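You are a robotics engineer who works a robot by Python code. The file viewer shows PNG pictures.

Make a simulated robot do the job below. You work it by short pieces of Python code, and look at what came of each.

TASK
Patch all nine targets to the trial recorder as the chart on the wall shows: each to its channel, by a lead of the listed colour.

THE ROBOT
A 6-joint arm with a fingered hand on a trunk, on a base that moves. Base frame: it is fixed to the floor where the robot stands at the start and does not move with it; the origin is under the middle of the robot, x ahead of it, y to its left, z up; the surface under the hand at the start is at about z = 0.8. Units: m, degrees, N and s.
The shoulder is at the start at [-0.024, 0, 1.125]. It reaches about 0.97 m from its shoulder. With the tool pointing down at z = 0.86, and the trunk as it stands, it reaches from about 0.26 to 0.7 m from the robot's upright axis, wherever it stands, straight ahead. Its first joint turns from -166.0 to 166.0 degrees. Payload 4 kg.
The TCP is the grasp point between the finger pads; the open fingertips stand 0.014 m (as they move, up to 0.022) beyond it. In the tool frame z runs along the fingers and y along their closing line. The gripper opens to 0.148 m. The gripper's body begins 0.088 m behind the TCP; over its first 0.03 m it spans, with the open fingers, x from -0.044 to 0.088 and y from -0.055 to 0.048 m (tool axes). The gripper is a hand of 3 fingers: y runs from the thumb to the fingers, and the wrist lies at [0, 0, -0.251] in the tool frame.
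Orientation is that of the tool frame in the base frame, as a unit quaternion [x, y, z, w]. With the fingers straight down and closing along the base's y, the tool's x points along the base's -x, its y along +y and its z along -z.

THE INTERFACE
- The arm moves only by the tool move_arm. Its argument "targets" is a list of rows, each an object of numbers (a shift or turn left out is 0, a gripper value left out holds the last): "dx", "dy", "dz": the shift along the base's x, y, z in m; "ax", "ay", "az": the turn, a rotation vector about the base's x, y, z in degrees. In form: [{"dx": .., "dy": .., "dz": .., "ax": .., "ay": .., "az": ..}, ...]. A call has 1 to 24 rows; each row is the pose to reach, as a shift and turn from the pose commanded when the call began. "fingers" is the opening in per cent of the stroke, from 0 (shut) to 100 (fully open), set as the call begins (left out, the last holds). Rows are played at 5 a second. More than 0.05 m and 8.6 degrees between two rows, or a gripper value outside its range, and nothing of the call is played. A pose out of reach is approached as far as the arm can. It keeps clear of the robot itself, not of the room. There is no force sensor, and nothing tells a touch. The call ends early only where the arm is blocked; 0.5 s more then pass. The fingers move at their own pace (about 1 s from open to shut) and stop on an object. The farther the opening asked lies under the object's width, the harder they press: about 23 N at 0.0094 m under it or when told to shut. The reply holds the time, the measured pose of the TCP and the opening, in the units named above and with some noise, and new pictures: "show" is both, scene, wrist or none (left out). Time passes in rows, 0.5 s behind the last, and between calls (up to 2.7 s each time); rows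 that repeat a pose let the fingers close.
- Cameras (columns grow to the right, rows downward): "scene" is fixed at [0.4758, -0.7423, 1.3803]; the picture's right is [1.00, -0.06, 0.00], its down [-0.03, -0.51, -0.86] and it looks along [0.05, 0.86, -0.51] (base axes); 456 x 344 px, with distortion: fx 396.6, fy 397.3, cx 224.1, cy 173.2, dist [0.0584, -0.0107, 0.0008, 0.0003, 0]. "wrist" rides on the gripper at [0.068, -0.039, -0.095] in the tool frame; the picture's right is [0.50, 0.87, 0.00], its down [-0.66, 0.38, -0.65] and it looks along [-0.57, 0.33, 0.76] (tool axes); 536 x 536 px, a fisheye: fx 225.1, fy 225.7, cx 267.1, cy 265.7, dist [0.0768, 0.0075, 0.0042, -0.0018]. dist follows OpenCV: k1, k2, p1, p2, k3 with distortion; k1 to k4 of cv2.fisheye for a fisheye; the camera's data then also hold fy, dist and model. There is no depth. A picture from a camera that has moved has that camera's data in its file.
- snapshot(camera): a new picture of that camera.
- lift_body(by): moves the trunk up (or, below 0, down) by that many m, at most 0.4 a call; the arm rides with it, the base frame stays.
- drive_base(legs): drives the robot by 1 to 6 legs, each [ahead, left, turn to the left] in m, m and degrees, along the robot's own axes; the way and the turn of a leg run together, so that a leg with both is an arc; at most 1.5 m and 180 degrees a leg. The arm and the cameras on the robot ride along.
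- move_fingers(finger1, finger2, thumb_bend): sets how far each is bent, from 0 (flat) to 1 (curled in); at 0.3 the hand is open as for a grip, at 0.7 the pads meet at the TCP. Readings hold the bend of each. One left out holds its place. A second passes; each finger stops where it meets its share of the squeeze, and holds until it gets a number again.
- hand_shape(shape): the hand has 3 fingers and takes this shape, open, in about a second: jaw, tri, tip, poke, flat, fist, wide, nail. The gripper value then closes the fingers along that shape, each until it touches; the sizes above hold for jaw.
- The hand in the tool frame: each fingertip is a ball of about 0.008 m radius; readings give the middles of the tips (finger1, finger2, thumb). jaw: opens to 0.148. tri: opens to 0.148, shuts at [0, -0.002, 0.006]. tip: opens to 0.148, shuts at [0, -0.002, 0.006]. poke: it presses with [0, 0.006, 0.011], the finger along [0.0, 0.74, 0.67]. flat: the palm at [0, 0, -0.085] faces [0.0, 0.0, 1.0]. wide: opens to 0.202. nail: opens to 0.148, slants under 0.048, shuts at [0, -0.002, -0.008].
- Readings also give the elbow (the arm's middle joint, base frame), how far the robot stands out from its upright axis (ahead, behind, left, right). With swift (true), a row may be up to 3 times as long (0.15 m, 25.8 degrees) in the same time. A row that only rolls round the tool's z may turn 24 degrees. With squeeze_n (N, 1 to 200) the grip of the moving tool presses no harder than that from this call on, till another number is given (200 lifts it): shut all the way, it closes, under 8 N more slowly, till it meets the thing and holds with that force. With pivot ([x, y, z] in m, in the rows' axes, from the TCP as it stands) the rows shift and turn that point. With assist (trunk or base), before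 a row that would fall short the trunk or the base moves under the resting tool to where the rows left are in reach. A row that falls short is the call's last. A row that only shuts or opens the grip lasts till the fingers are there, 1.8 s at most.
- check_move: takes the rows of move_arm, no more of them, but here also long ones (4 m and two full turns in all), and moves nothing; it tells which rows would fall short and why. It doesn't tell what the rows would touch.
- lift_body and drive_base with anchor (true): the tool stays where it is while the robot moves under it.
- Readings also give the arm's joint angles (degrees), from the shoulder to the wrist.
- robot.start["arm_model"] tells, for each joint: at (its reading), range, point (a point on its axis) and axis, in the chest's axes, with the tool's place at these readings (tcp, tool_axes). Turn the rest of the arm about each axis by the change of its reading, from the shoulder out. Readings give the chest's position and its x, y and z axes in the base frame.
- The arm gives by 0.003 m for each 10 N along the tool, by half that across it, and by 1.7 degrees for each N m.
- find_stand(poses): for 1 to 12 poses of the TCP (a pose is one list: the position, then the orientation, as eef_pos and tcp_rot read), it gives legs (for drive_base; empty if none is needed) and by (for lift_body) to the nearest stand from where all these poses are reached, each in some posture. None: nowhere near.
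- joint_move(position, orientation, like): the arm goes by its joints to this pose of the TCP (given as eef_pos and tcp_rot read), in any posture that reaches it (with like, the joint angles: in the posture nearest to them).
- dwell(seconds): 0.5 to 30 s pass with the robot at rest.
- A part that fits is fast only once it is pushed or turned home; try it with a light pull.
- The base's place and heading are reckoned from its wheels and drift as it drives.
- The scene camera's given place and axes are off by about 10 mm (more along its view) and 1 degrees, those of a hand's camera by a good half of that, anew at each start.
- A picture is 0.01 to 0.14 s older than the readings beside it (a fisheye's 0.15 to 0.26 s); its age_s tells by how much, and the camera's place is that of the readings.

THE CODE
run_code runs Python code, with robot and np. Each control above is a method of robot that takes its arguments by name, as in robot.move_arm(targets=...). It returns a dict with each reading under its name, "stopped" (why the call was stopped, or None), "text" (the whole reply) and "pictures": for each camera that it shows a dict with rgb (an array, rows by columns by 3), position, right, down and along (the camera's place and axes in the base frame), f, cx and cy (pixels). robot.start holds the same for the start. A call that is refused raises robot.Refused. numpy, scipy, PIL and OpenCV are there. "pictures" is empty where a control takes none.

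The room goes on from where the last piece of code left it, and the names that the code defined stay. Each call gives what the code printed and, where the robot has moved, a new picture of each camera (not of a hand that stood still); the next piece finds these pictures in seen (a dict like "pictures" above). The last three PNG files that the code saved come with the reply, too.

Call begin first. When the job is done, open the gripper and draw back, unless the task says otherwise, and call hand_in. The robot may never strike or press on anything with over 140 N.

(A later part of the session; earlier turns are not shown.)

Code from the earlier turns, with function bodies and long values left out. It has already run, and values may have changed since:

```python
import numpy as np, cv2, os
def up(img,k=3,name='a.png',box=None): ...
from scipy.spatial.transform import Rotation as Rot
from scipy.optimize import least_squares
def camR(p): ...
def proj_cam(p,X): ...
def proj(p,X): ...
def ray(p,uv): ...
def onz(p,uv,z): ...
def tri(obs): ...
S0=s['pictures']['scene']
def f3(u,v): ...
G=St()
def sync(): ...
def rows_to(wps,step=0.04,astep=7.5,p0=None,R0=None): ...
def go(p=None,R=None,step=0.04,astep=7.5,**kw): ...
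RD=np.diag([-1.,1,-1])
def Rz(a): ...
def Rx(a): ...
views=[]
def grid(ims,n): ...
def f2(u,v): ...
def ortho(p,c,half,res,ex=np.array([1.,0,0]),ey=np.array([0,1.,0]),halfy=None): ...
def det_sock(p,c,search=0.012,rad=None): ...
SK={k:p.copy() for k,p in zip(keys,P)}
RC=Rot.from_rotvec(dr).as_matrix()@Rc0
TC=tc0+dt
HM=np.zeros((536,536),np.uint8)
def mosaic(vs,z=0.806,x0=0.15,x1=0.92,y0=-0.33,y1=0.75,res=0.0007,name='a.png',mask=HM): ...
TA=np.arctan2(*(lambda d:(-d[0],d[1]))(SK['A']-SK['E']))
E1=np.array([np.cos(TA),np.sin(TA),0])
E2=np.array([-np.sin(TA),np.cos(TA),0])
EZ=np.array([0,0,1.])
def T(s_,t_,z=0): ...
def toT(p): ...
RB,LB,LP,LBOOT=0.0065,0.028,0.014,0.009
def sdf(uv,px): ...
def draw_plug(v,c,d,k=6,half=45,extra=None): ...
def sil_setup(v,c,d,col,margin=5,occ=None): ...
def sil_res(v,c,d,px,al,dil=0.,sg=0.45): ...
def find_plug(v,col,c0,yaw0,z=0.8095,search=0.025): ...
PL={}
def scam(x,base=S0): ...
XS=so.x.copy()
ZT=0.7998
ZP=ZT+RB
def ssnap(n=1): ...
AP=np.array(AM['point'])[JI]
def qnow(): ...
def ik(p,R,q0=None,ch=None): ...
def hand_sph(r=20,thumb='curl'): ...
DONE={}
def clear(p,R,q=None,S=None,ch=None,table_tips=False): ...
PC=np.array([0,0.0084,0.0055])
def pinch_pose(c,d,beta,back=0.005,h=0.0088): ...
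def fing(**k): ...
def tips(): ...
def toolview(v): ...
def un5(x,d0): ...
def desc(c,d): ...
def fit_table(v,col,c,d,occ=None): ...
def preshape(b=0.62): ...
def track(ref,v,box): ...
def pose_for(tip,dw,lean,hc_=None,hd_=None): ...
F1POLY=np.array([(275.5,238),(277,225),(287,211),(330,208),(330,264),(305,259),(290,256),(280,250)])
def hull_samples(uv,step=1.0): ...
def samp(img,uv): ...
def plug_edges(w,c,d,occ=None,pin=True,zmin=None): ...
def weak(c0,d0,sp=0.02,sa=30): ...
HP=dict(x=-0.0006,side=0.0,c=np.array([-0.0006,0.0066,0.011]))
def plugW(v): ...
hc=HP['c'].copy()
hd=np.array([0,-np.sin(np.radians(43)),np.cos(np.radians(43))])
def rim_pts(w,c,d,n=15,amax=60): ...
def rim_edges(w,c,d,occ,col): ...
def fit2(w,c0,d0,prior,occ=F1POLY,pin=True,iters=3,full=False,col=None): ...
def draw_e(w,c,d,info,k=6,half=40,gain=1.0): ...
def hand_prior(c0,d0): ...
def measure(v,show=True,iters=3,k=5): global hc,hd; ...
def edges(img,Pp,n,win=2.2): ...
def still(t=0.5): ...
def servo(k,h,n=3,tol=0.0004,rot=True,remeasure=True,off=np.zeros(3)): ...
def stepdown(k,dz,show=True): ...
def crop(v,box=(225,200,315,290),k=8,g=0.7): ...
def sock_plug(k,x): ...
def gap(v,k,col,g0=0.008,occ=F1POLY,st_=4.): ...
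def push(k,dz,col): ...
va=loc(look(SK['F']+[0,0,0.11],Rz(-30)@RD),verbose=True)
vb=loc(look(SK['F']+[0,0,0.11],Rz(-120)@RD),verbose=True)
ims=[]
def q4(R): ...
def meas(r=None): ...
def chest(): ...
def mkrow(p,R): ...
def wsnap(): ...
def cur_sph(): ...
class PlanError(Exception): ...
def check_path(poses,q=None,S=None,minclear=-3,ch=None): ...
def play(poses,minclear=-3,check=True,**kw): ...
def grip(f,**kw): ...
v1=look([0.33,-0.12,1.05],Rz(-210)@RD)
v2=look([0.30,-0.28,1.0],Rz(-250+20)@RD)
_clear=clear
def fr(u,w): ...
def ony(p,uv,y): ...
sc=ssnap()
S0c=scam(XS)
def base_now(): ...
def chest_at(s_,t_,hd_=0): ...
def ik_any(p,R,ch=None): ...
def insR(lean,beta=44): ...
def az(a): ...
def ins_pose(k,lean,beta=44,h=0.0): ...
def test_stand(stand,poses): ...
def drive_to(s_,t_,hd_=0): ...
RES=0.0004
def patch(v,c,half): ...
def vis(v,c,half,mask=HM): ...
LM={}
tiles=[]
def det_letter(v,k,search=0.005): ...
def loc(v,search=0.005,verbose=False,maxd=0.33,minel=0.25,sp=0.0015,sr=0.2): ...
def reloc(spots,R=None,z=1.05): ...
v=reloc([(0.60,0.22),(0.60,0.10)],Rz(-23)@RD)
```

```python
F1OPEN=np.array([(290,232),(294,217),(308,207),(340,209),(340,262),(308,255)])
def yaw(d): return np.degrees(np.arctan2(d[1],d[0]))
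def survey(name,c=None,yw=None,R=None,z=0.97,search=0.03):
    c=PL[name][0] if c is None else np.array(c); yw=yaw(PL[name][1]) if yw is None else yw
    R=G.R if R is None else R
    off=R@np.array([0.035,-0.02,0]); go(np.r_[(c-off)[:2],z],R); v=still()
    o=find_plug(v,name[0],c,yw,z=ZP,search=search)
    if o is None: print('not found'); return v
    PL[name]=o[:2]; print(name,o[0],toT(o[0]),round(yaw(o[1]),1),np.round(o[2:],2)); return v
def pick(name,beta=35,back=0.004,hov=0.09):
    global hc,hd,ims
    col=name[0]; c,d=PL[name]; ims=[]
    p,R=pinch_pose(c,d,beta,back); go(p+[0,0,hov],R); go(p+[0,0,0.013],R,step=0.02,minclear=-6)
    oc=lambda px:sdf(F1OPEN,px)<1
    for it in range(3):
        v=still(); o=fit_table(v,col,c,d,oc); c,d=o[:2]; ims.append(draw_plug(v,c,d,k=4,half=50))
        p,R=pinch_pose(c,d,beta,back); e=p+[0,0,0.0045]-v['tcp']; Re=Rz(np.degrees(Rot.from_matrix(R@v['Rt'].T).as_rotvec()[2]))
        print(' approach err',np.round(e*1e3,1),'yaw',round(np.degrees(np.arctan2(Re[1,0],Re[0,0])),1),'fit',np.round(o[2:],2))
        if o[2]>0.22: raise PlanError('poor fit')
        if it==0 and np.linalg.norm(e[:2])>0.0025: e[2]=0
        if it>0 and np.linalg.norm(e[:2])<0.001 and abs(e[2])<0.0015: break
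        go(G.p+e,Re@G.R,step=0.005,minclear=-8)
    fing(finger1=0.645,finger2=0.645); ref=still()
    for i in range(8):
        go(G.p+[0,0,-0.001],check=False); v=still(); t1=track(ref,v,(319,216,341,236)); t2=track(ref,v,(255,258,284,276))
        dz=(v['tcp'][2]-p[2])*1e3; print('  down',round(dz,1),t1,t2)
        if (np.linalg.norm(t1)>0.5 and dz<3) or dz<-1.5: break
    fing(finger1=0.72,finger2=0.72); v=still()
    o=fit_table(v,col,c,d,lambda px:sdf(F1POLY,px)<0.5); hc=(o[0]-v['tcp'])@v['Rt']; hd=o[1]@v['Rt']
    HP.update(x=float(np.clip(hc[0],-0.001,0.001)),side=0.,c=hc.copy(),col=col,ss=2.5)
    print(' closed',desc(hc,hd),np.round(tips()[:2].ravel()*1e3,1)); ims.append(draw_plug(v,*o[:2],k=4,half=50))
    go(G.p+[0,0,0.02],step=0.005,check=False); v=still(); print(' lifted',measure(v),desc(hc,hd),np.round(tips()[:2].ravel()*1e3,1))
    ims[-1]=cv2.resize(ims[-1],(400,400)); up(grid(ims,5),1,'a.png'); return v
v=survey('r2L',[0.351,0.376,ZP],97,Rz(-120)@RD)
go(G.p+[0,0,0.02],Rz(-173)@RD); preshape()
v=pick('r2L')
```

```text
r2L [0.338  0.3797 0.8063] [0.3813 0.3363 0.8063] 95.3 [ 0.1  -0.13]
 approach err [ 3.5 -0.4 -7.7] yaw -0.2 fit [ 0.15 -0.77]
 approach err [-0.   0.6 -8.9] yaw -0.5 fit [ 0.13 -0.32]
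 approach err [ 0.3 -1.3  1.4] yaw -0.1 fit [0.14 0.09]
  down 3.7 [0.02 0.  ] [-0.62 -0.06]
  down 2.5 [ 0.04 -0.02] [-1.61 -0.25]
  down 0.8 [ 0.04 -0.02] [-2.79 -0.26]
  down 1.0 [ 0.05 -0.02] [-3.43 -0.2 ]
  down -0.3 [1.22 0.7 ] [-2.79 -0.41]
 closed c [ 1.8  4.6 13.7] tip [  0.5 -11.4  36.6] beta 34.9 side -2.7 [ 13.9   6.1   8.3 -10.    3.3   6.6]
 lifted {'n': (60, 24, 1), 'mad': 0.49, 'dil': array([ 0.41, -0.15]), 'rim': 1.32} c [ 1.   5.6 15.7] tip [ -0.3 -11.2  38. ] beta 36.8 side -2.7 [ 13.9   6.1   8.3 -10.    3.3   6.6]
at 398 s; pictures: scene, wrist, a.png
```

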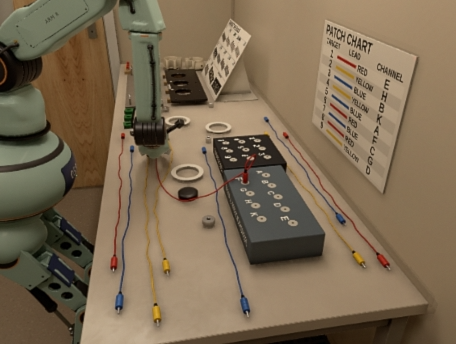

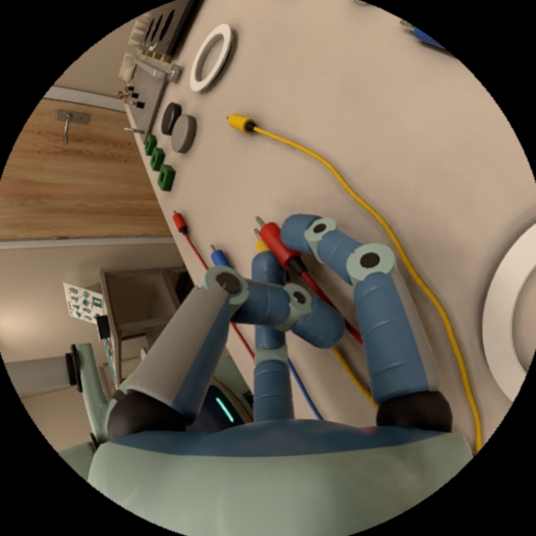

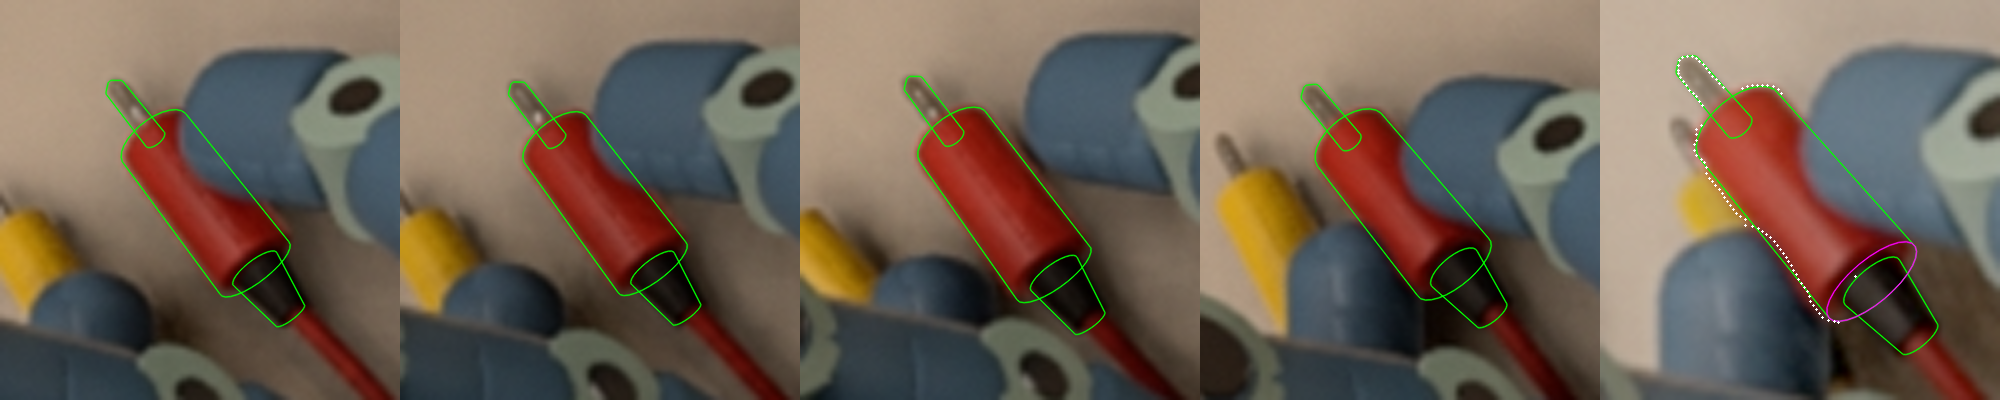

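```python
def place(c_new,d_new=None,open_to=0.6,up_by=0.1,low=0.0012):
    v=still(); cw=v['Rt']@hc+v['tcp']; dw=v['Rt']@hd; err=v['tcp']-G.p
    d_new=np.r_[dw[:2],0]/np.linalg.norm(dw[:2]) if d_new is None else d_new
    Rn=Rz(yaw(d_new)-yaw(dw))@G.R; pn=np.r_[c_new[:2],ZP]-Rn@hc-err
    go(np.r_[pn[:2],max(G.p[2],pn[2]+0.012)],Rn,step=0.015,minclear=-8); go(pn+[0,0,low],step=0.004,check=False)
    fing(finger1=open_to,finger2=open_to); go(G.p+[0,0,0.012],step=0.006,check=False); go(G.p+[0,0,up_by],minclear=-8)
place(np.array([0.352,0.385]),open_to=0.62)
def openhand():
    G.last=robot.hand_shape(shape='tip'); grip(100)
go(T(0.42,0.3,1.02),Rz(-120)@RD); openhand()
def scan(spots,z=1.03,R=None,**kw):
    vs=[]
    for s_,t_ in spots:
        go(T(s_,t_,z),R); vs.append(still())
    return vs
vs=scan([(0.40,0.36),(0.42,0.1),(0.42,-0.14)],R=Rz(-23)@RD)
m=mosaic(vs,z=ZP,x1=0.75,y1=0.65)
```

```text
at 415 s; pictures: scene, wrist, a.png
```

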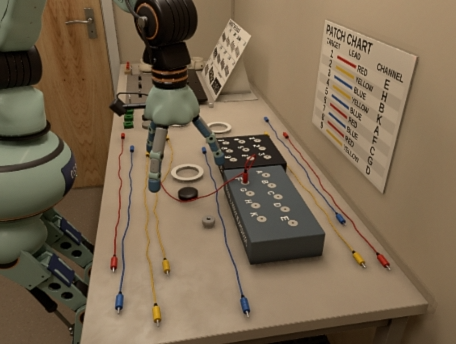

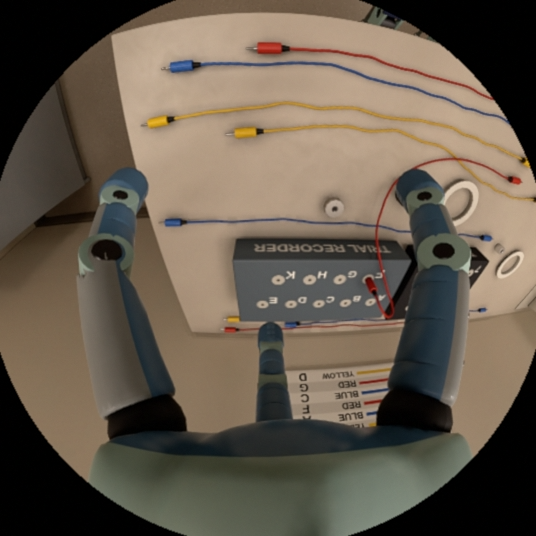

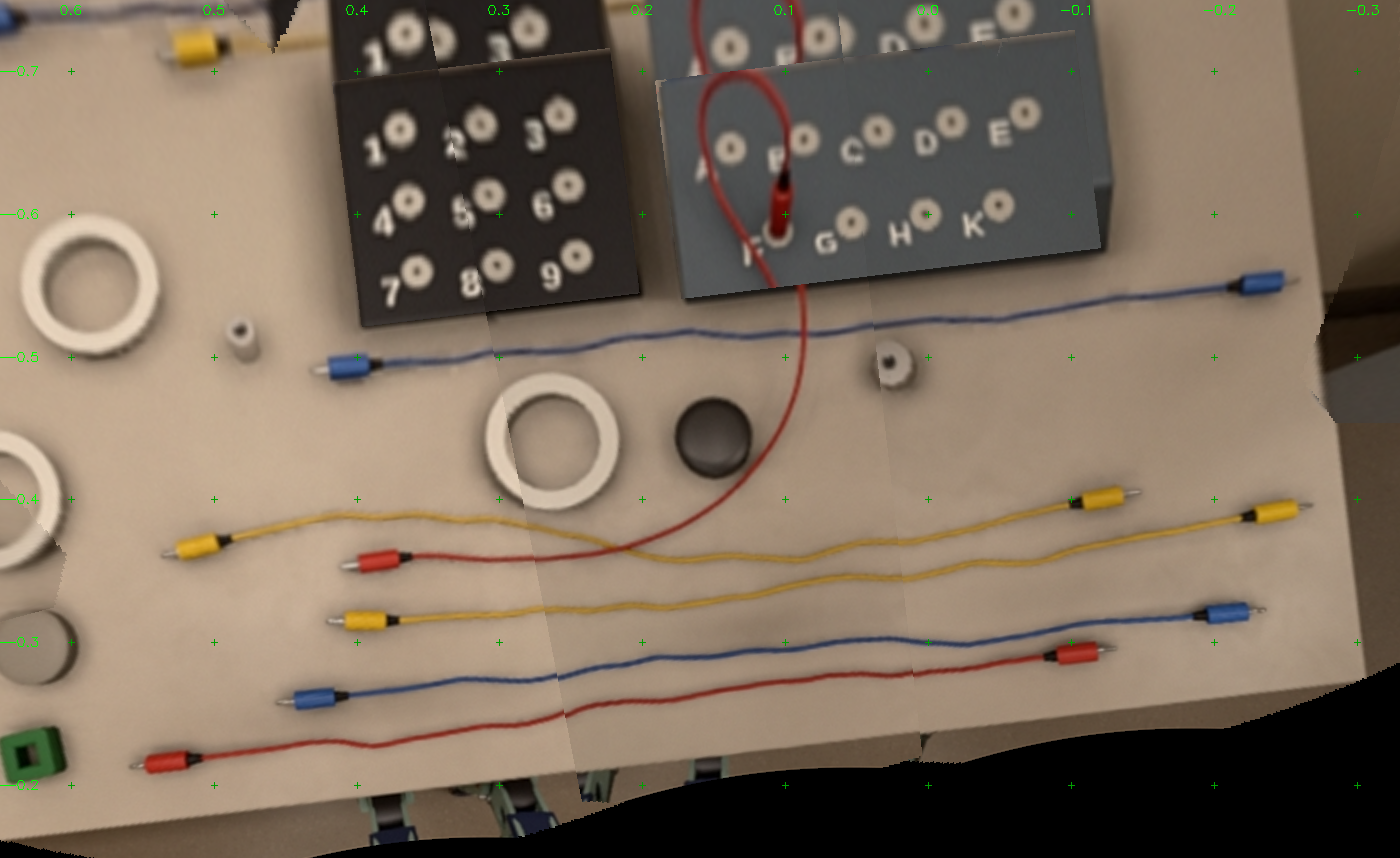

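```python
def update(name,vs,c=None,yw=None,search=0.03):
    c=PL[name][0] if c is None else np.r_[c[:2],ZP]; yw=yaw(PL[name][1]) if yw is None else yw
    cand=[]
    for v in vs:
        uv=proj(v,c)[0]
        if 15<uv.min() and uv.max()<520 and not HM[int(uv[1])-10:int(uv[1])+10,int(uv[0])-10:int(uv[0])+10].any(): cand.append((np.linalg.norm(c-v['position']),len(cand),v))
    for _,_,v in sorted(cand):
        o=find_plug(v,name[0],c,yw,z=ZP,search=search)
        if o and o[2]<0.2: PL[name]=o[:2]; print(name,o[0][:2],'st',toT(o[0])[:2],round(yaw(o[1]),1),round(o[2],2)); return
    print(name,'not seen')
PL.pop('r2R')
update('r2L',vs,(0.357,0.385)); update('y1L',vs,(0.315,0.395)); update('y1R',vs,(0.392,-0.243))
G.cur=None
def clear(p,R,q=None,S=None,ch=None):
    out=_clear(p,R,q,S,ch); S=hand_sph() if S is None else S; W=S[:,:3]@R.T+p
    if W[:,2].min()<ZT+0.05:
        for k,(c,d) in PL.items():
            if k==G.cur: continue
            a=np.clip((W-c)@d,-0.012,0.012); dd=np.linalg.norm(W-c-a[:,None]*d,axis=1)-RB-S[:,3]; i=int(dd.argmin()); out[k]=(round(dd[i]*1e3),i)
    return dict(sorted(out.items(),key=lambda kv:kv[1][0])[:4])
G.cur='r2L'; print(clear(*pinch_pose(*PL['r2L'],37,0.004),S=hand_sph(22)))
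go(T(0.42,0.25,1.02),Rz(-100)@RD); go(T(0.40,0.3,1.0),Rz(-173)@RD); preshape()
v=pick('r2L',37)
```

```text
r2L [0.3573 0.3847] st [0.401 0.339] 98.4 0.09
y1L [0.3156 0.3937] st [0.3607 0.3529] 90.3 0.12
y1R [ 0.3917 -0.2405] st [ 0.3599 -0.2859] -79.7 0.11
{'table': (5, 7), 'y1L': (10, 19), 'c2': (21, 2), 'b1L': (74, 19)}
 approach err [ 0.9 -0.6 -7.6] yaw -0.8 fit [ 0.13 -0.37]
 approach err [-0.4  0.2 -0.7] yaw -0.5 fit [0.14 0.2 ]
  down 3.7 [0.01 0.02] [-0.58  0.13]
  down 2.1 [-0.    0.02] [-1.16  0.27]
  down 1.4 [-0.17  0.08] [-1.73  0.38]
  down 0.3 [-0.69 -0.14] [-2.56  0.53]
 closed c [-0.2  5.1 13.9] tip [  2.  -11.7  36.1] beta 37.0 side 4.6 [ 11.6   3.6   7.6 -13.    4.9   8.3]
 lifted {'n': (60, 26, 5), 'mad': 0.24, 'dil': array([ 0.46, -0.04]), 'rim': 2.3} c [-0.2  5.8 14.5] tip [  1.1 -11.5  36.5] beta 38.3 side 2.6 [ 11.6   3.6   7.6 -12.5   4.6   8.1]
at 437 s; pictures: scene, wrist, a.png
```

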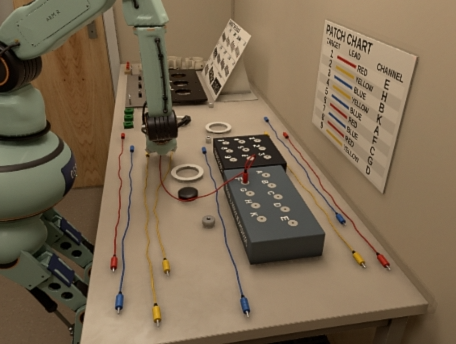

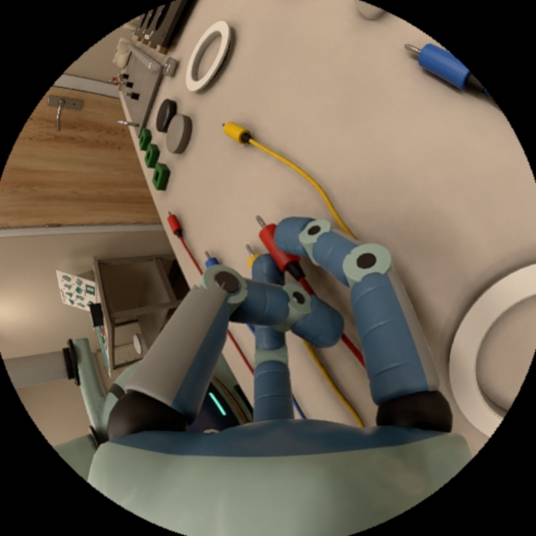

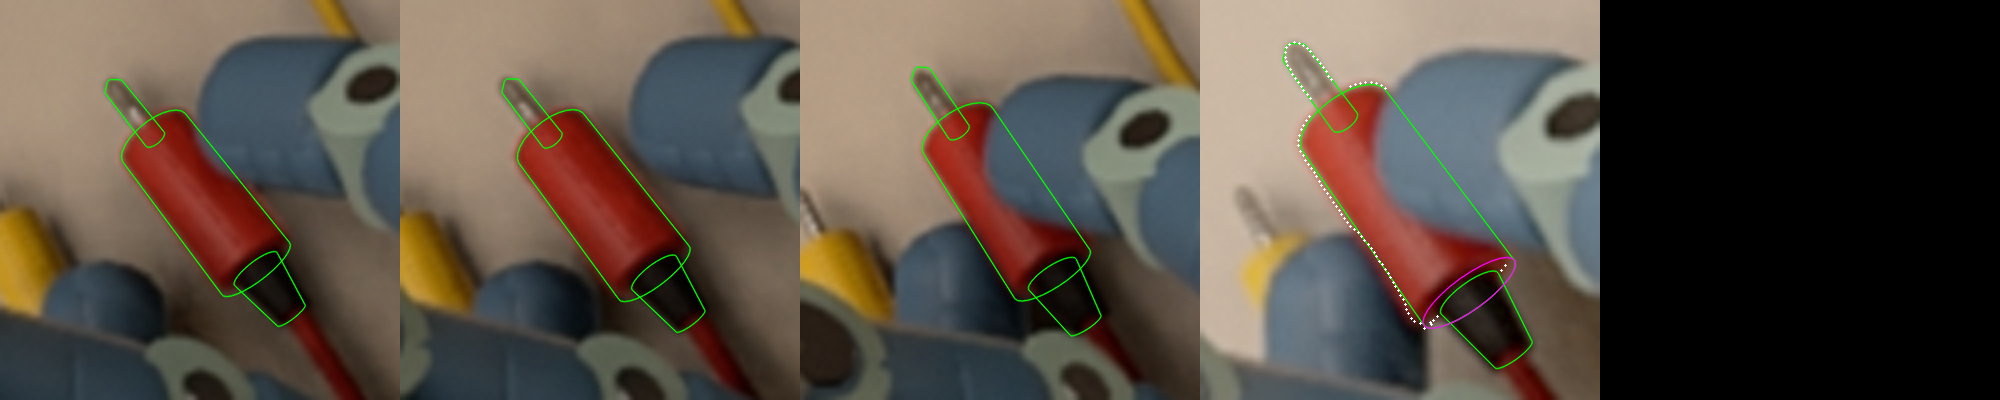

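```python
def offs():
    m=tips()[:2].mean(0); n=np.array([0,hd[2],-hd[1]]); n/=np.linalg.norm(n); return round((hc-m)@n*1e3,1),round((hc-m)@hd*1e3,1)
print(offs())
def pick(name,beta=35,back=0.004,hov=0.09,stages=((0.66,0.001),(0.67,0.001),(0.68,0.0005)),pre=0.001):
    global hc,hd,ims
    col=name[0]; c,d=PL[name]; ims=[]; G.cur=name
    p,R=pinch_pose(c,d,beta,back)
    if hov: go(p+[0,0,hov],R)
    go(p+[0,0,0.012],R,step=0.02,minclear=-6)
    oc=lambda px:sdf(F1OPEN,px)<1
    for it in range(4):
        v=still(); o=fit_table(v,col,c,d,oc); c,d=o[:2]
        p,R=pinch_pose(c,d,beta,back); e=p+[0,0,0.004]-v['tcp']; Re=Rz(np.degrees(Rot.from_matrix(R@v['Rt'].T).as_rotvec()[2]))
        print(' approach err',np.round(e*1e3,1),'yaw',round(np.degrees(np.arctan2(Re[1,0],Re[0,0])),1),'fit',np.round(o[2:],2))
        if o[2]>0.22: up(draw_plug(v,c,d,k=8,half=50),1,'a.png'); raise PlanError('poor fit')
        if it==0 and np.linalg.norm(e[:2])>0.003: e[2]=0
        if it>0 and np.linalg.norm(e[:2])<0.0013 and abs(e[2])<0.0015: break
        go(G.p+e,Re@G.R,step=0.005,minclear=-8)
    ims.append(draw_plug(v,c,d,k=4,half=50))
    fing(finger1=0.645,finger2=0.645); ref=still()
    for i in range(8):
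        go(G.p+[0,0,-0.001],check=False); v=still(); t1=track(ref,v,(319,216,341,236))
        dz=(v['tcp'][2]-p[2])*1e3; print('  down',round(dz,1),t1,end=';')
        if (np.linalg.norm(t1)>0.5 and dz<3) or dz<-1.5: break
    go(G.p+[0,0,-pre],check=False)
    for b,dz in stages:
        fing(finger1=b,finger2=b)
        if dz: go(G.p+[0,0,-dz],check=False)
    v=still(); ims.append(draw_plug(v,c,d,k=4,half=50))
    o=fit_table(v,col,c,d,lambda px:sdf(F1POLY,px)<0.5); hc=(o[0]-v['tcp'])@v['Rt']; hd=o[1]@v['Rt']
    HP.update(x=float(np.clip(hc[0],-0.001,0.001)),side=0.,c=hc.copy(),col=col,ss=2.5)
    print('\n closed',desc(hc,hd),np.round(tips()[:2].ravel()*1e3,1),'offs',offs())
    go(G.p+[0,0,0.02],step=0.004,check=False); v=still(); print(' lifted',measure(v),desc(hc,hd),np.round(tips()[:2].ravel()*1e3,1),'offs',offs())
    up(grid(ims,3),1,'a.png'); return v
place(np.array([0.357,0.385]),open_to=0.62,up_by=0.0)
v=pick('r2L',37,hov=0)
```

```text
(np.float64(5.5), np.float64(4.2))
 approach err [ 3.1 -1.6 -6.4] yaw -5.9 fit [ 0.15 -0.46]
 approach err [-0.2  0.5 -7.2] yaw -0.6 fit [ 0.13 -0.37]
 approach err [ 0.5 -0.6  0.1] yaw -0.0 fit [0.14 0.04]
  down 2.3 [-0.02  0.  ];  down 1.9 [-0.    0.02];  down 0.4 [-0.33 -0.12];  down -0.6 [-1.12 -0.39];
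 closed c [ 0.3  5.4 11. ] tip [  2.6 -11.3  33.3] beta 36.8 side 4.6 [ 10.8   5.2   6.1 -12.2   7.7   7.1] offs (np.float64(1.8), np.float64(4.2))
 lifted {'n': (23, 0, 0), 'mad': 0.8, 'dil': array([0.38, 0.  ]), 'rim': None} c [0.3 7.4 9.3] tip [ 0.3 -2.9 35.4] beta 21.6 side -0.2 [  0.   13.    3.7 -10.2   5.4   6.2] offs (np.float64(-0.1), np.float64(4.7))
at 460 s; pictures: scene, wrist, a.png
```

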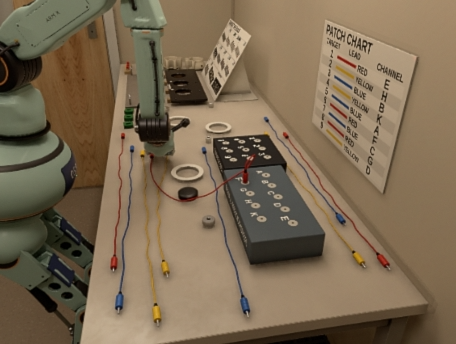

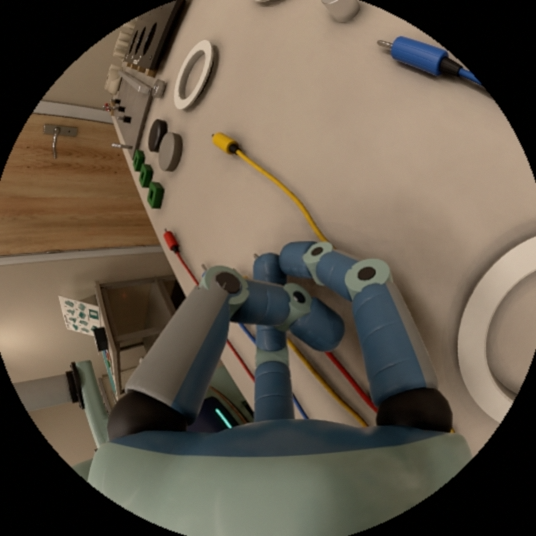

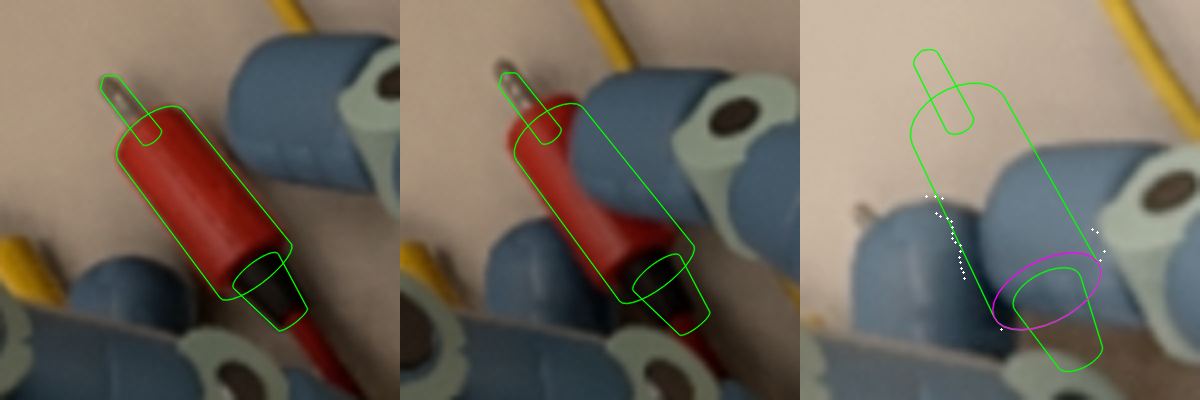

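```python
print(G.last['bend'],tips()*1e3)
go(G.p+[0,0,0.06],check=False); print(G.last['bend'],tips()*1e3)
fing(finger1=0.62,finger2=0.62); print(G.last['bend'],tips()*1e3)
go(T(0.42,0.3,1.02),Rz(-120)@RD); openhand()
vs=scan([(0.40,0.36)],R=Rz(-23)@RD)
m=mosaic(vs,z=ZP,x0=0.2,x1=0.6,y0=0.1,y1=0.6,res=0.0005)
```

```text
[0.71, 0.68, 1.0] [[  0.   13.    3.7]
 [-10.2   5.4   6.2]
 [  0.3  26.5 -40.5]]
[0.71, 0.68, 1.0] [[  0.   13.    3.7]
 [-11.7   5.3   6.1]
 [  0.3  26.5 -40.5]]
[0.62, 0.62, 1.0] [[ 18.8  11.8   5.8]
 [-20.1  12.    6.8]
 [  0.3  26.5 -40.5]]
at 469 s; pictures: scene, wrist, a.png
```

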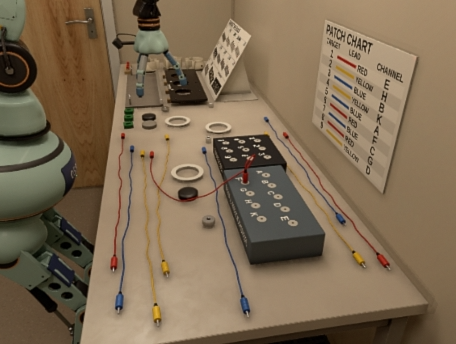

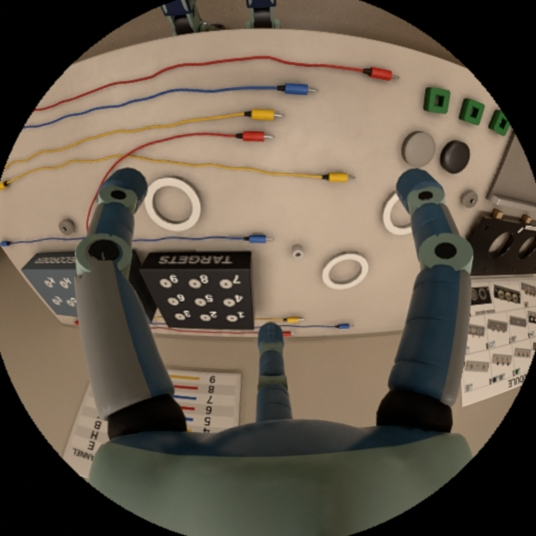

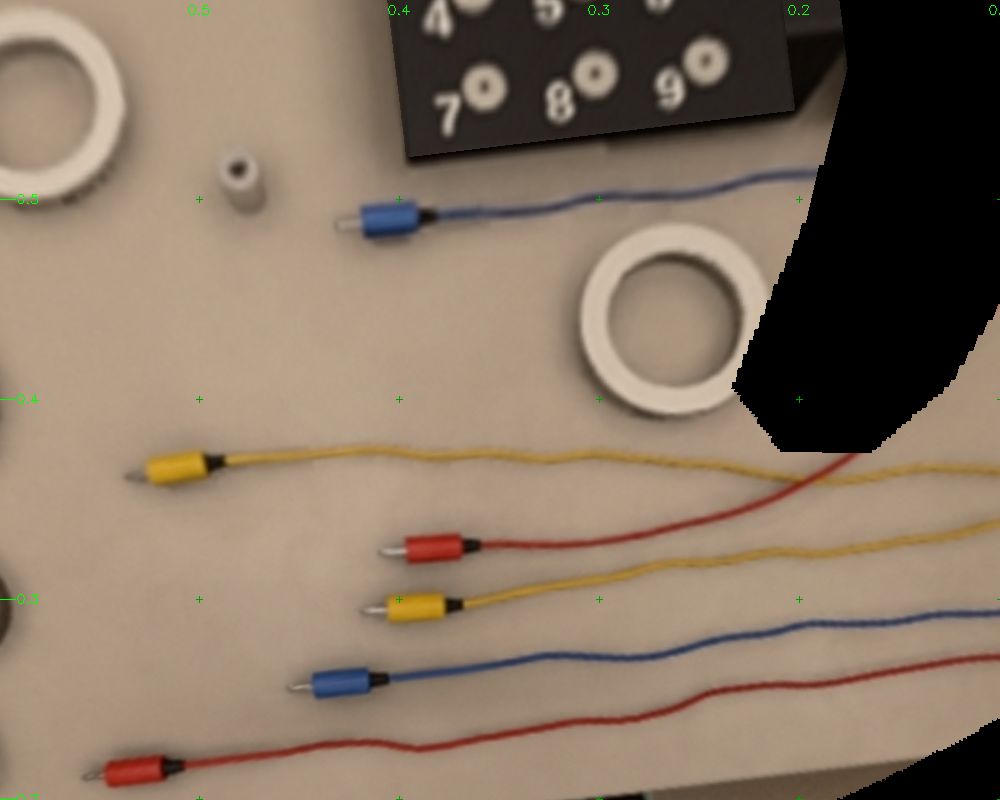

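```python
update('r2L',vs,(0.326,0.383)); update('y1L',vs,(0.296,0.392)); update('y2L',vs)
def vpose(c,d,ydir,roll=0,h=0.0088):
    y=np.cross(EZ,d); y=y if y@ydir>0 else -y; z=-EZ; R=np.array([np.cross(y,z),y,z]).T
    if roll: a=np.cross(z,np.cross(EZ,d)*np.sign(np.cross(EZ,d)@E1)); R=Rot.from_rotvec(a*np.radians(roll)).as_matrix()@R
    return np.r_[c[:2],ZT+h]-R@np.array([0,-0.004,0.006]),R
def vpick(name,ydir,roll=0,op=19,sq=12,h=0.0088):
    global hc,hd,ims
    col=name[0]; c,d=PL[name]; G.cur=name; ims=[]
    p,R=vpose(c,d,ydir,roll,h); grip(40); go(p+[0,0,0.06],R)
    go(p+[0,0,0.02],R,step=0.02); v=still(); o=fit_table(v,col,c,d); c,d=o[:2]; ims.append(draw_plug(v,c,d,k=4,half=50)); print(' fit',c,np.round(o[2:],2))
    if o[2]>0.22: up(ims[-1],2,'a.png'); raise PlanError('poor fit')
    p,R=vpose(c,d,ydir,roll,h); err=v['tcp']-G.p; grip(op)
    go(p-err+[0,0,0.012],R); go(p-err,R,step=0.004,minclear=-8); v=still(); print(' at',np.round((v['tcp']-p)*1e3,1)); ims.append(draw_plug(v,c,d,k=4,half=50))
    grip(0,squeeze_n=sq); v=still(); hc=(c-v['tcp'])@v['Rt']; hd=d@v['Rt']; print(' closed',G.last['width'],np.round(tips().ravel()*1e3,1))
    go(G.p+[0,0,0.015],step=0.004,check=False); v=still(); print(' lifted',G.last['width'],np.round(tips().ravel()*1e3,1))
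    ims.append(draw_plug(toolview(v),hc,hd,k=4,half=50)); up(grid(ims,3),1,'a.png')
def vplace(name,c_new,yw=None,op=22,up_by=0.08,R=None):
    v=still(); err=v['tcp']-G.p; dw=G.R@hd
    Rn=(Rz(0 if yw is None else yw-yaw(dw))@G.R) if R is None else R; pn=np.r_[c_new[:2],ZP]-Rn@hc-err
    go(np.r_[pn[:2],max(G.p[2],pn[2]+0.012)],Rn,step=0.015,astep=5); go(pn+[0,0,0.0005],step=0.004,minclear=-6)
    grip(op); dw=Rn@hd; PL[name]=(np.r_[c_new[:2],ZP],np.r_[dw[:2],0]/np.linalg.norm(dw[:2]))
    go(G.p+[0,0,0.012],step=0.006,check=False); go(G.p+[0,0,up_by])
G.cur='r2L'; p,R=vpose(*PL['r2L'],-E1); print(clear(p,R,S=hand_sph(22,'same')),ik_any(p,R))
go(T(0.42,0.3,1.0),Rz(-100)@RD) if False else None
print(qnow())
```

```text
r2L [0.3258 0.3828] st [0.3695 0.3408] 94.5 0.1
y1L [0.2964 0.3914] st [0.3414 0.3529] 94.0 0.12
y2L [0.3661 0.5094] st [0.4247 0.4616] 99.4 0.11
{'y1L': (-1, 19), 'table': (1, 29), 'b1L': (32, 16), 'c2': (89, 24)} (array([ -15.1448,   28.9686,  138.2721,  -19.4727,    5.8608, -143.1004]), np.float64(6.079085204907017e-07))
[-18.4   0.  127.   -3.4  45.8 -39.3]
at 469 s; pictures: none, as the robot has not moved
```

```python
go(T(0.40,0.34,0.98),Rz(35)@RD); go(T(0.40,0.34,0.95),R)
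vpick('r2L',-E1)
```

```text
fit [0.3264 0.3834 0.8063] [0.12 0.02]
 at [-0.7  0.  -0.2]
 closed 0.017 [  6.6   7.3   2.6  -6.1   6.6   1.9   0.2 -15.7   5.8]
 lifted 0.0168 [  7.3   7.3   2.2  -6.1   6.6   1.9   0.2 -15.7   5.8]
at 484 s; pictures: scene, wrist, a.png
```

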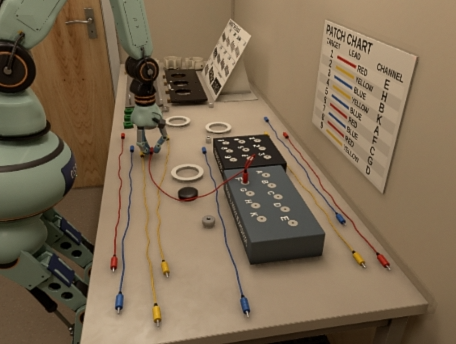

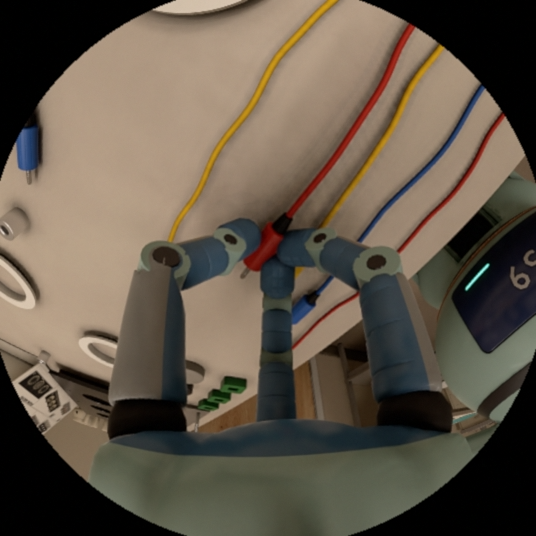

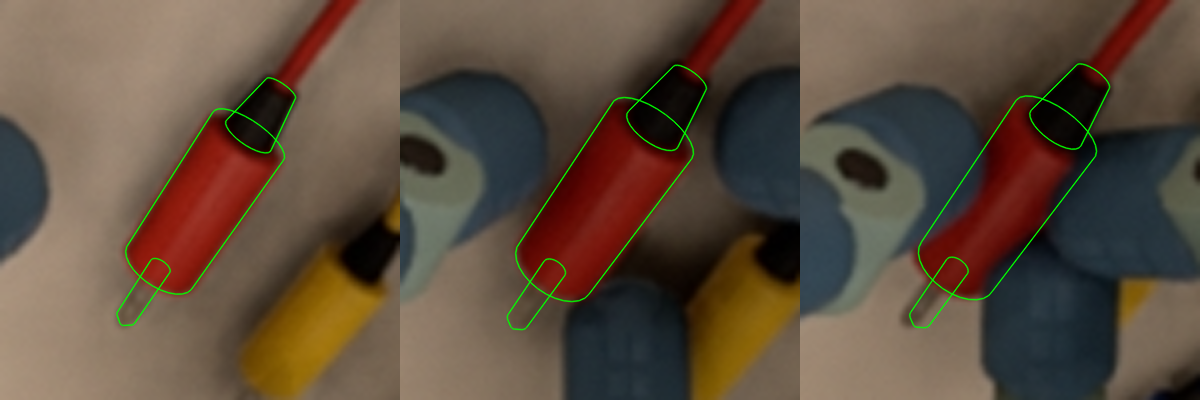

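```python
go(G.p+[0.02,-0.04,0.14],step=0.02); go(np.r_[0.425,0.36,G.p[2]],step=0.02); go(np.r_[0.425,0.385,G.p[2]-0.07],step=0.02)
vplace('r2L',np.array([0.422,0.405]),yw=100,up_by=0.12)
go(T(0.45,0.3,1.0),Rz(-23)@RD); openhand(); vs=scan([(0.45,0.25)]); update('r2L',vs); m=mosaic(vs,z=ZP,x0=0.2,x1=0.65,y0=0.0,y1=0.6,res=0.0006,name='b.png')
go(T(0.44,0.3,1.0),Rz(-100)@RD); go(T(0.44,0.3,1.0),Rz(-173)@RD); preshape(); go(squeeze_n=12)
v=pick('r2L',37,stages=((0.72,0),),pre=0)
```

```text
r2L [0.4232 0.4068] st [0.469  0.3529] 83.4 0.11
 approach err [ 1.5  0.7 -7.9] yaw -1.5 fit [ 0.13 -0.59]
 approach err [ 0.3 -0.5  0.3] yaw 0.2 fit [0.13 0.06]
  down 1.8 [-0.03  0.01];  down 0.9 [-0.03  0.02];  down 0.3 [-0.03  0.  ];  down 0.3 [-0.65 -0.23];
 closed c [ 0.1  6.7 11.6] tip [  2.2 -10.1  34. ] beta 36.8 side 4.4 [ 12.8   6.8   7.7 -14.    6.8   7.3] offs (np.float64(2.4), np.float64(3.4))
 lifted {'n': (61, 30, 8), 'mad': 0.21, 'dil': array([ 0.7 , -0.09]), 'rim': 0.86} c [ 0.2  7.6 12.1] tip [  1.9 -11.   33. ] beta 41.7 side 3.5 [ 12.8   6.8   7.7 -14.    6.8   7.3] offs (np.float64(3.7), np.float64(3.0))
at 528 s; pictures: scene, wrist, b.png, a.png
```

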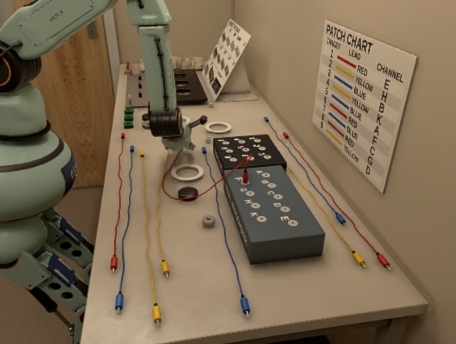

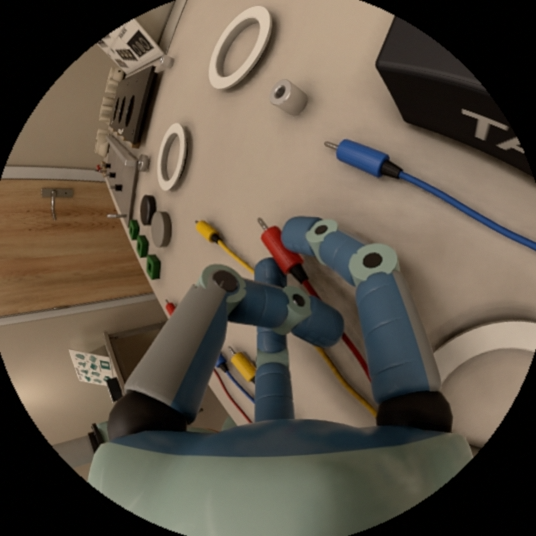

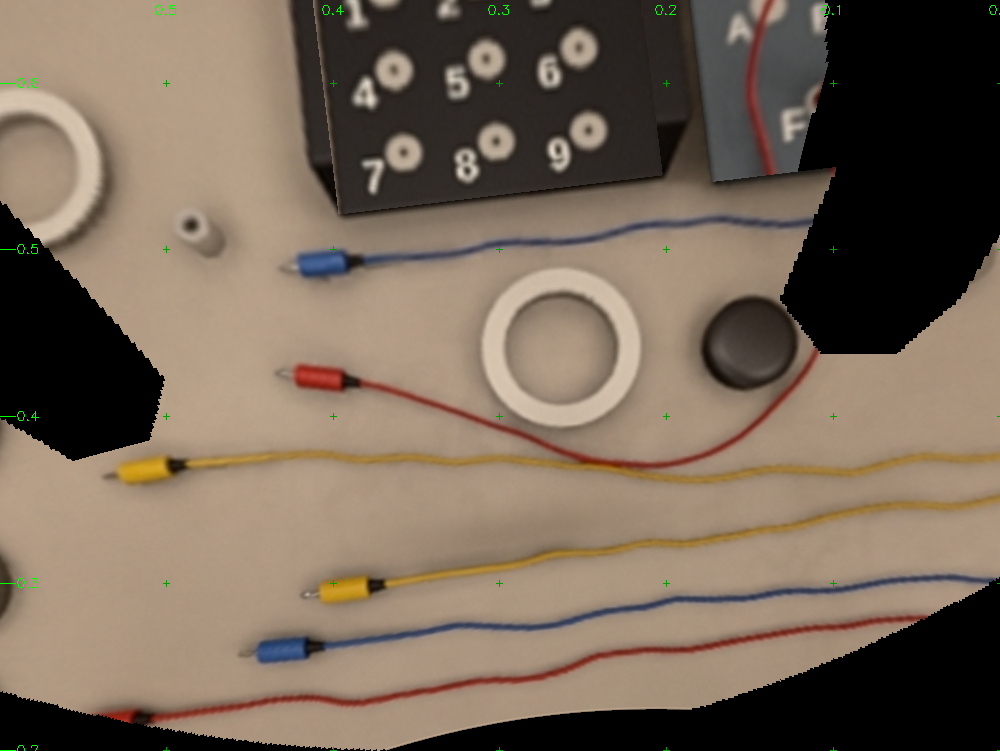

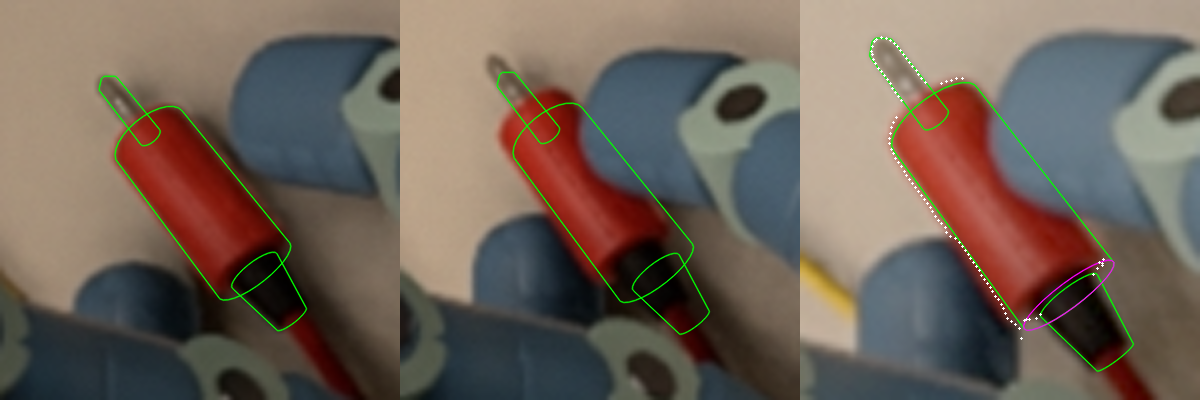

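```python
def measure(v,show=True,iters=3,k=5):
    global hc,hd
    upright=(v['Rt']@hd)[2]<-0.85
    h=fit2(toolview(v),hc,hd,hand_prior(hc,hd),full=True,iters=iters,col=HP['col'] if upright else None); hc,hd=h[:2]
    if show: ims.append(draw_e(toolview(v),*h,k=k))
    h[2].pop('E'); return h[2]
def held(v):
    w=toolview(v); px,al=sil_setup(w,hc,hd,HP['col'],0,lambda px:sdf(F1POLY,px)<0.5); return al.mean()
def refit(v,show=True):
    """coarse search over the pivot angle, then the edge fit"""
    global hc,hd
    w=toolview(v); m=hc-hd*0.0035; px,al=sil_setup(w,hc,hd,HP['col'],14,lambda px:sdf(F1POLY,px)<0.5); best=None
    for a in np.arange(-15,26,2.5):
        for sh in (-0.002,0,0.002):
            d=Rx(a)@hd; c=m+d*(0.0035+sh); cost=np.sum(sil_res(w,c,d,px,al)**2)
            if best is None or cost<best[0]: best=(cost,c,d)
    hc,hd=best[1:]
    if held(v)<0.4: up(v['rgb'],2,'b.png'); raise PlanError('plug not in the hand')
    info=measure(v,show,iters=4); print(' hand',desc(hc,hd),'offs',offs(),info)
def carry(k,lean,vias,h=0.04):
    """vias: (tip position, degrees of pitch down)"""
    global ims
    ims=[]; G.lean=np.array(lean); wps=[]; d0=G.R@hd; y0=yaw(d0); dy=(yaw(lean)-y0+180)%360-180
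    for tip,a,*f in vias:
        f=f[0] if f else a/90; yw=np.radians(y0+dy*f); dh=np.array([np.cos(yw),np.sin(yw),0])
        wps.append(pose_for(tip,dh*np.cos(np.radians(a))-EZ*np.sin(np.radians(a)),dh+EZ))
    wps.append(pose_for(SK[k]+[0,0,h],-EZ,lean))
    play(rows_to(wps,0.012,3.5)); v=loc(still()); refit(v); return v
def servo(k,h,n=3,tol=0.0005,rot=True,remeasure=True,off=np.zeros(3),show=False):
    for i in range(n+1):
        v=loc(still())
        info=measure(v,show=False) if remeasure else None
        tip,dw=plugW(v); e=SK[k]+off+[0,0,h]-tip; ang=np.degrees(np.arccos(-dw[2]))
        print(' servo',k,'err',np.round(e*1e3,1),'tilt %.1f'%ang,len(v['loc']),round(v.get('locres',0),2),desc(hc,hd),info and (info['n'],info['mad'],info['rim']))
        if i==n or (np.linalg.norm(e[:2])<tol and abs(e[2])<0.001 and (ang<2 or not rot)): break
        Rr=Rot.from_rotvec(np.cross(dw,-EZ)).as_matrix() if rot and ang>1.5 else np.eye(3)
        ct=G.p+G.R@(hc+hd*0.028); Rn=Rr@G.R
        go(ct+e-Rn@(hc+hd*0.028),Rn,step=0.008,astep=3)
    if show: measure(v)
    return v
v=carry('6',E2,[([0.45,0.40,0.92],10),([0.52,0.32,0.95],60),([0.60,0.27,0.93],90)])
v=servo('6',0.008,show=True); v=servo('6',0.004,rot=False,remeasure=False,show=True); up(grid(ims,3),1,'a.png')
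```

```text
Traceback (most recent call last):
  File "code55", line 42, in <module>
    v=carry('6',E2,[([0.45,0.40,0.92],10),([0.52,0.32,0.95],60),([0.60,0.27,0.93],90)])
  File "code55", line 29, in carry
    play(rows_to(wps,0.012,3.5)); v=loc(still()); refit(v); return v
                                                  ~~~~~^^^
  File "code55", line 19, in refit
    if held(v)<0.4: up(v['rgb'],2,'b.png'); raise PlanError('plug not in the hand')
                                            ^^^^^^^^^^^^^^^^^^^^^^^^^^^^^^^^^^^^^^^
PlanError: plug not in the hand
at 536 s; pictures: scene, wrist, b.png
```

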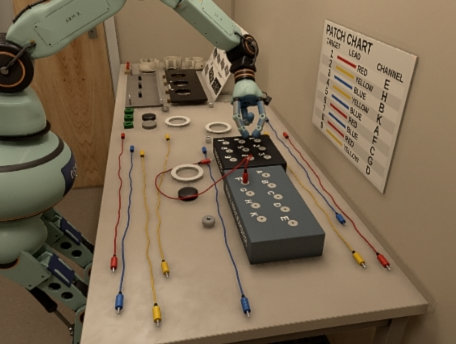

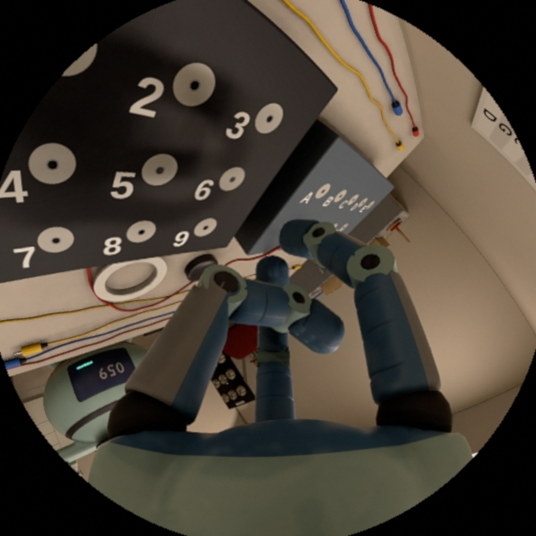

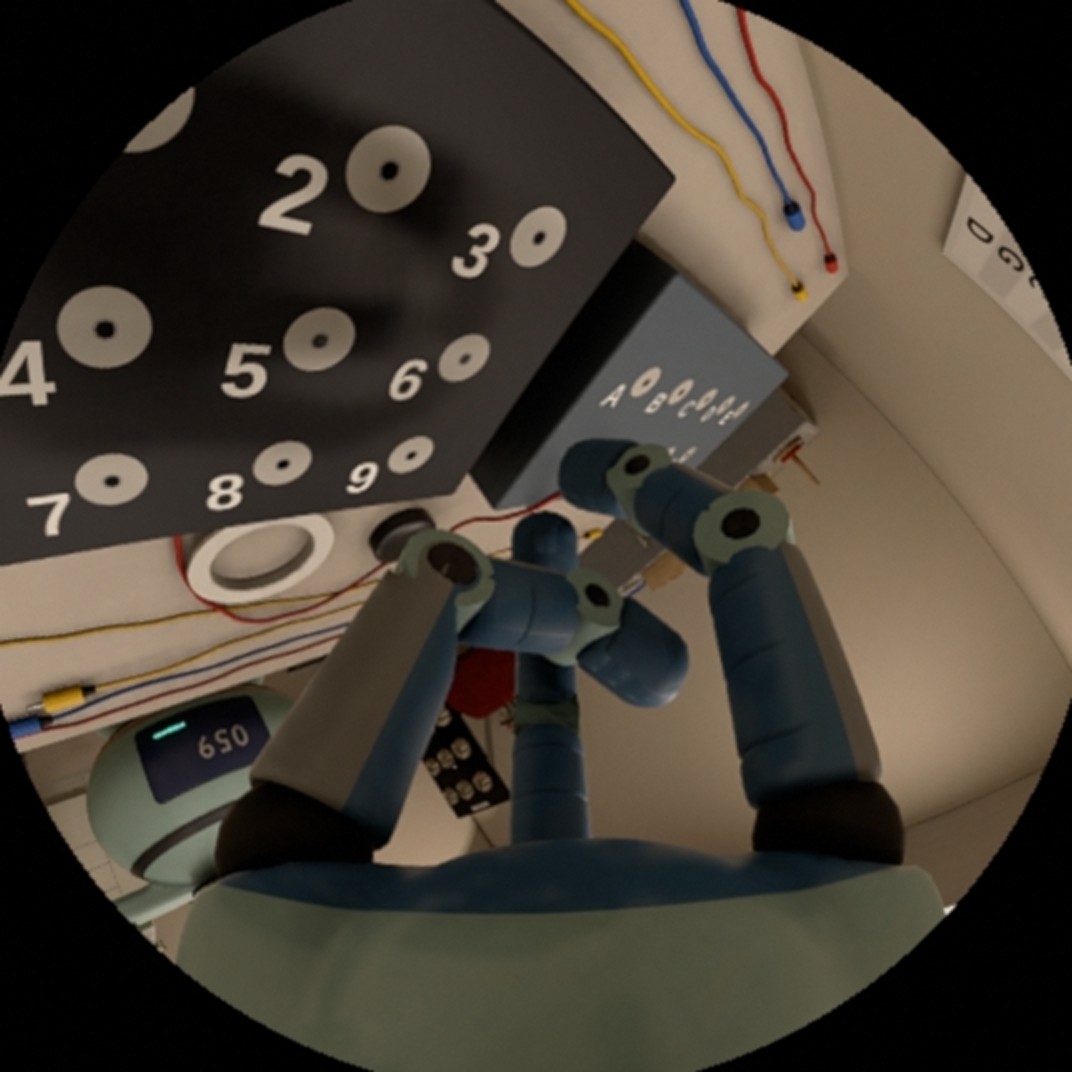

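```python
print(G.last['bend'],tips()*1e3)
go(G.p+[0,0,0.08]); go(T(0.5,0.25,1.03),Rz(-120)@RD); openhand()
vs=scan([(0.50,0.22),(0.47,0.05)],R=Rz(-23)@RD,z=1.0); m=mosaic(vs,z=ZP,x0=0.25,x1=0.7,y0=0.0,y1=0.6,res=0.0005,name='b.png')
```

```text
[0.67, 0.67, 1.0] [[ 11.1   7.2   7.1]
 [-12.1   7.    5.5]
 [ -0.6  26.3 -43.4]]
at 547 s; pictures: scene, wrist, b.png
```

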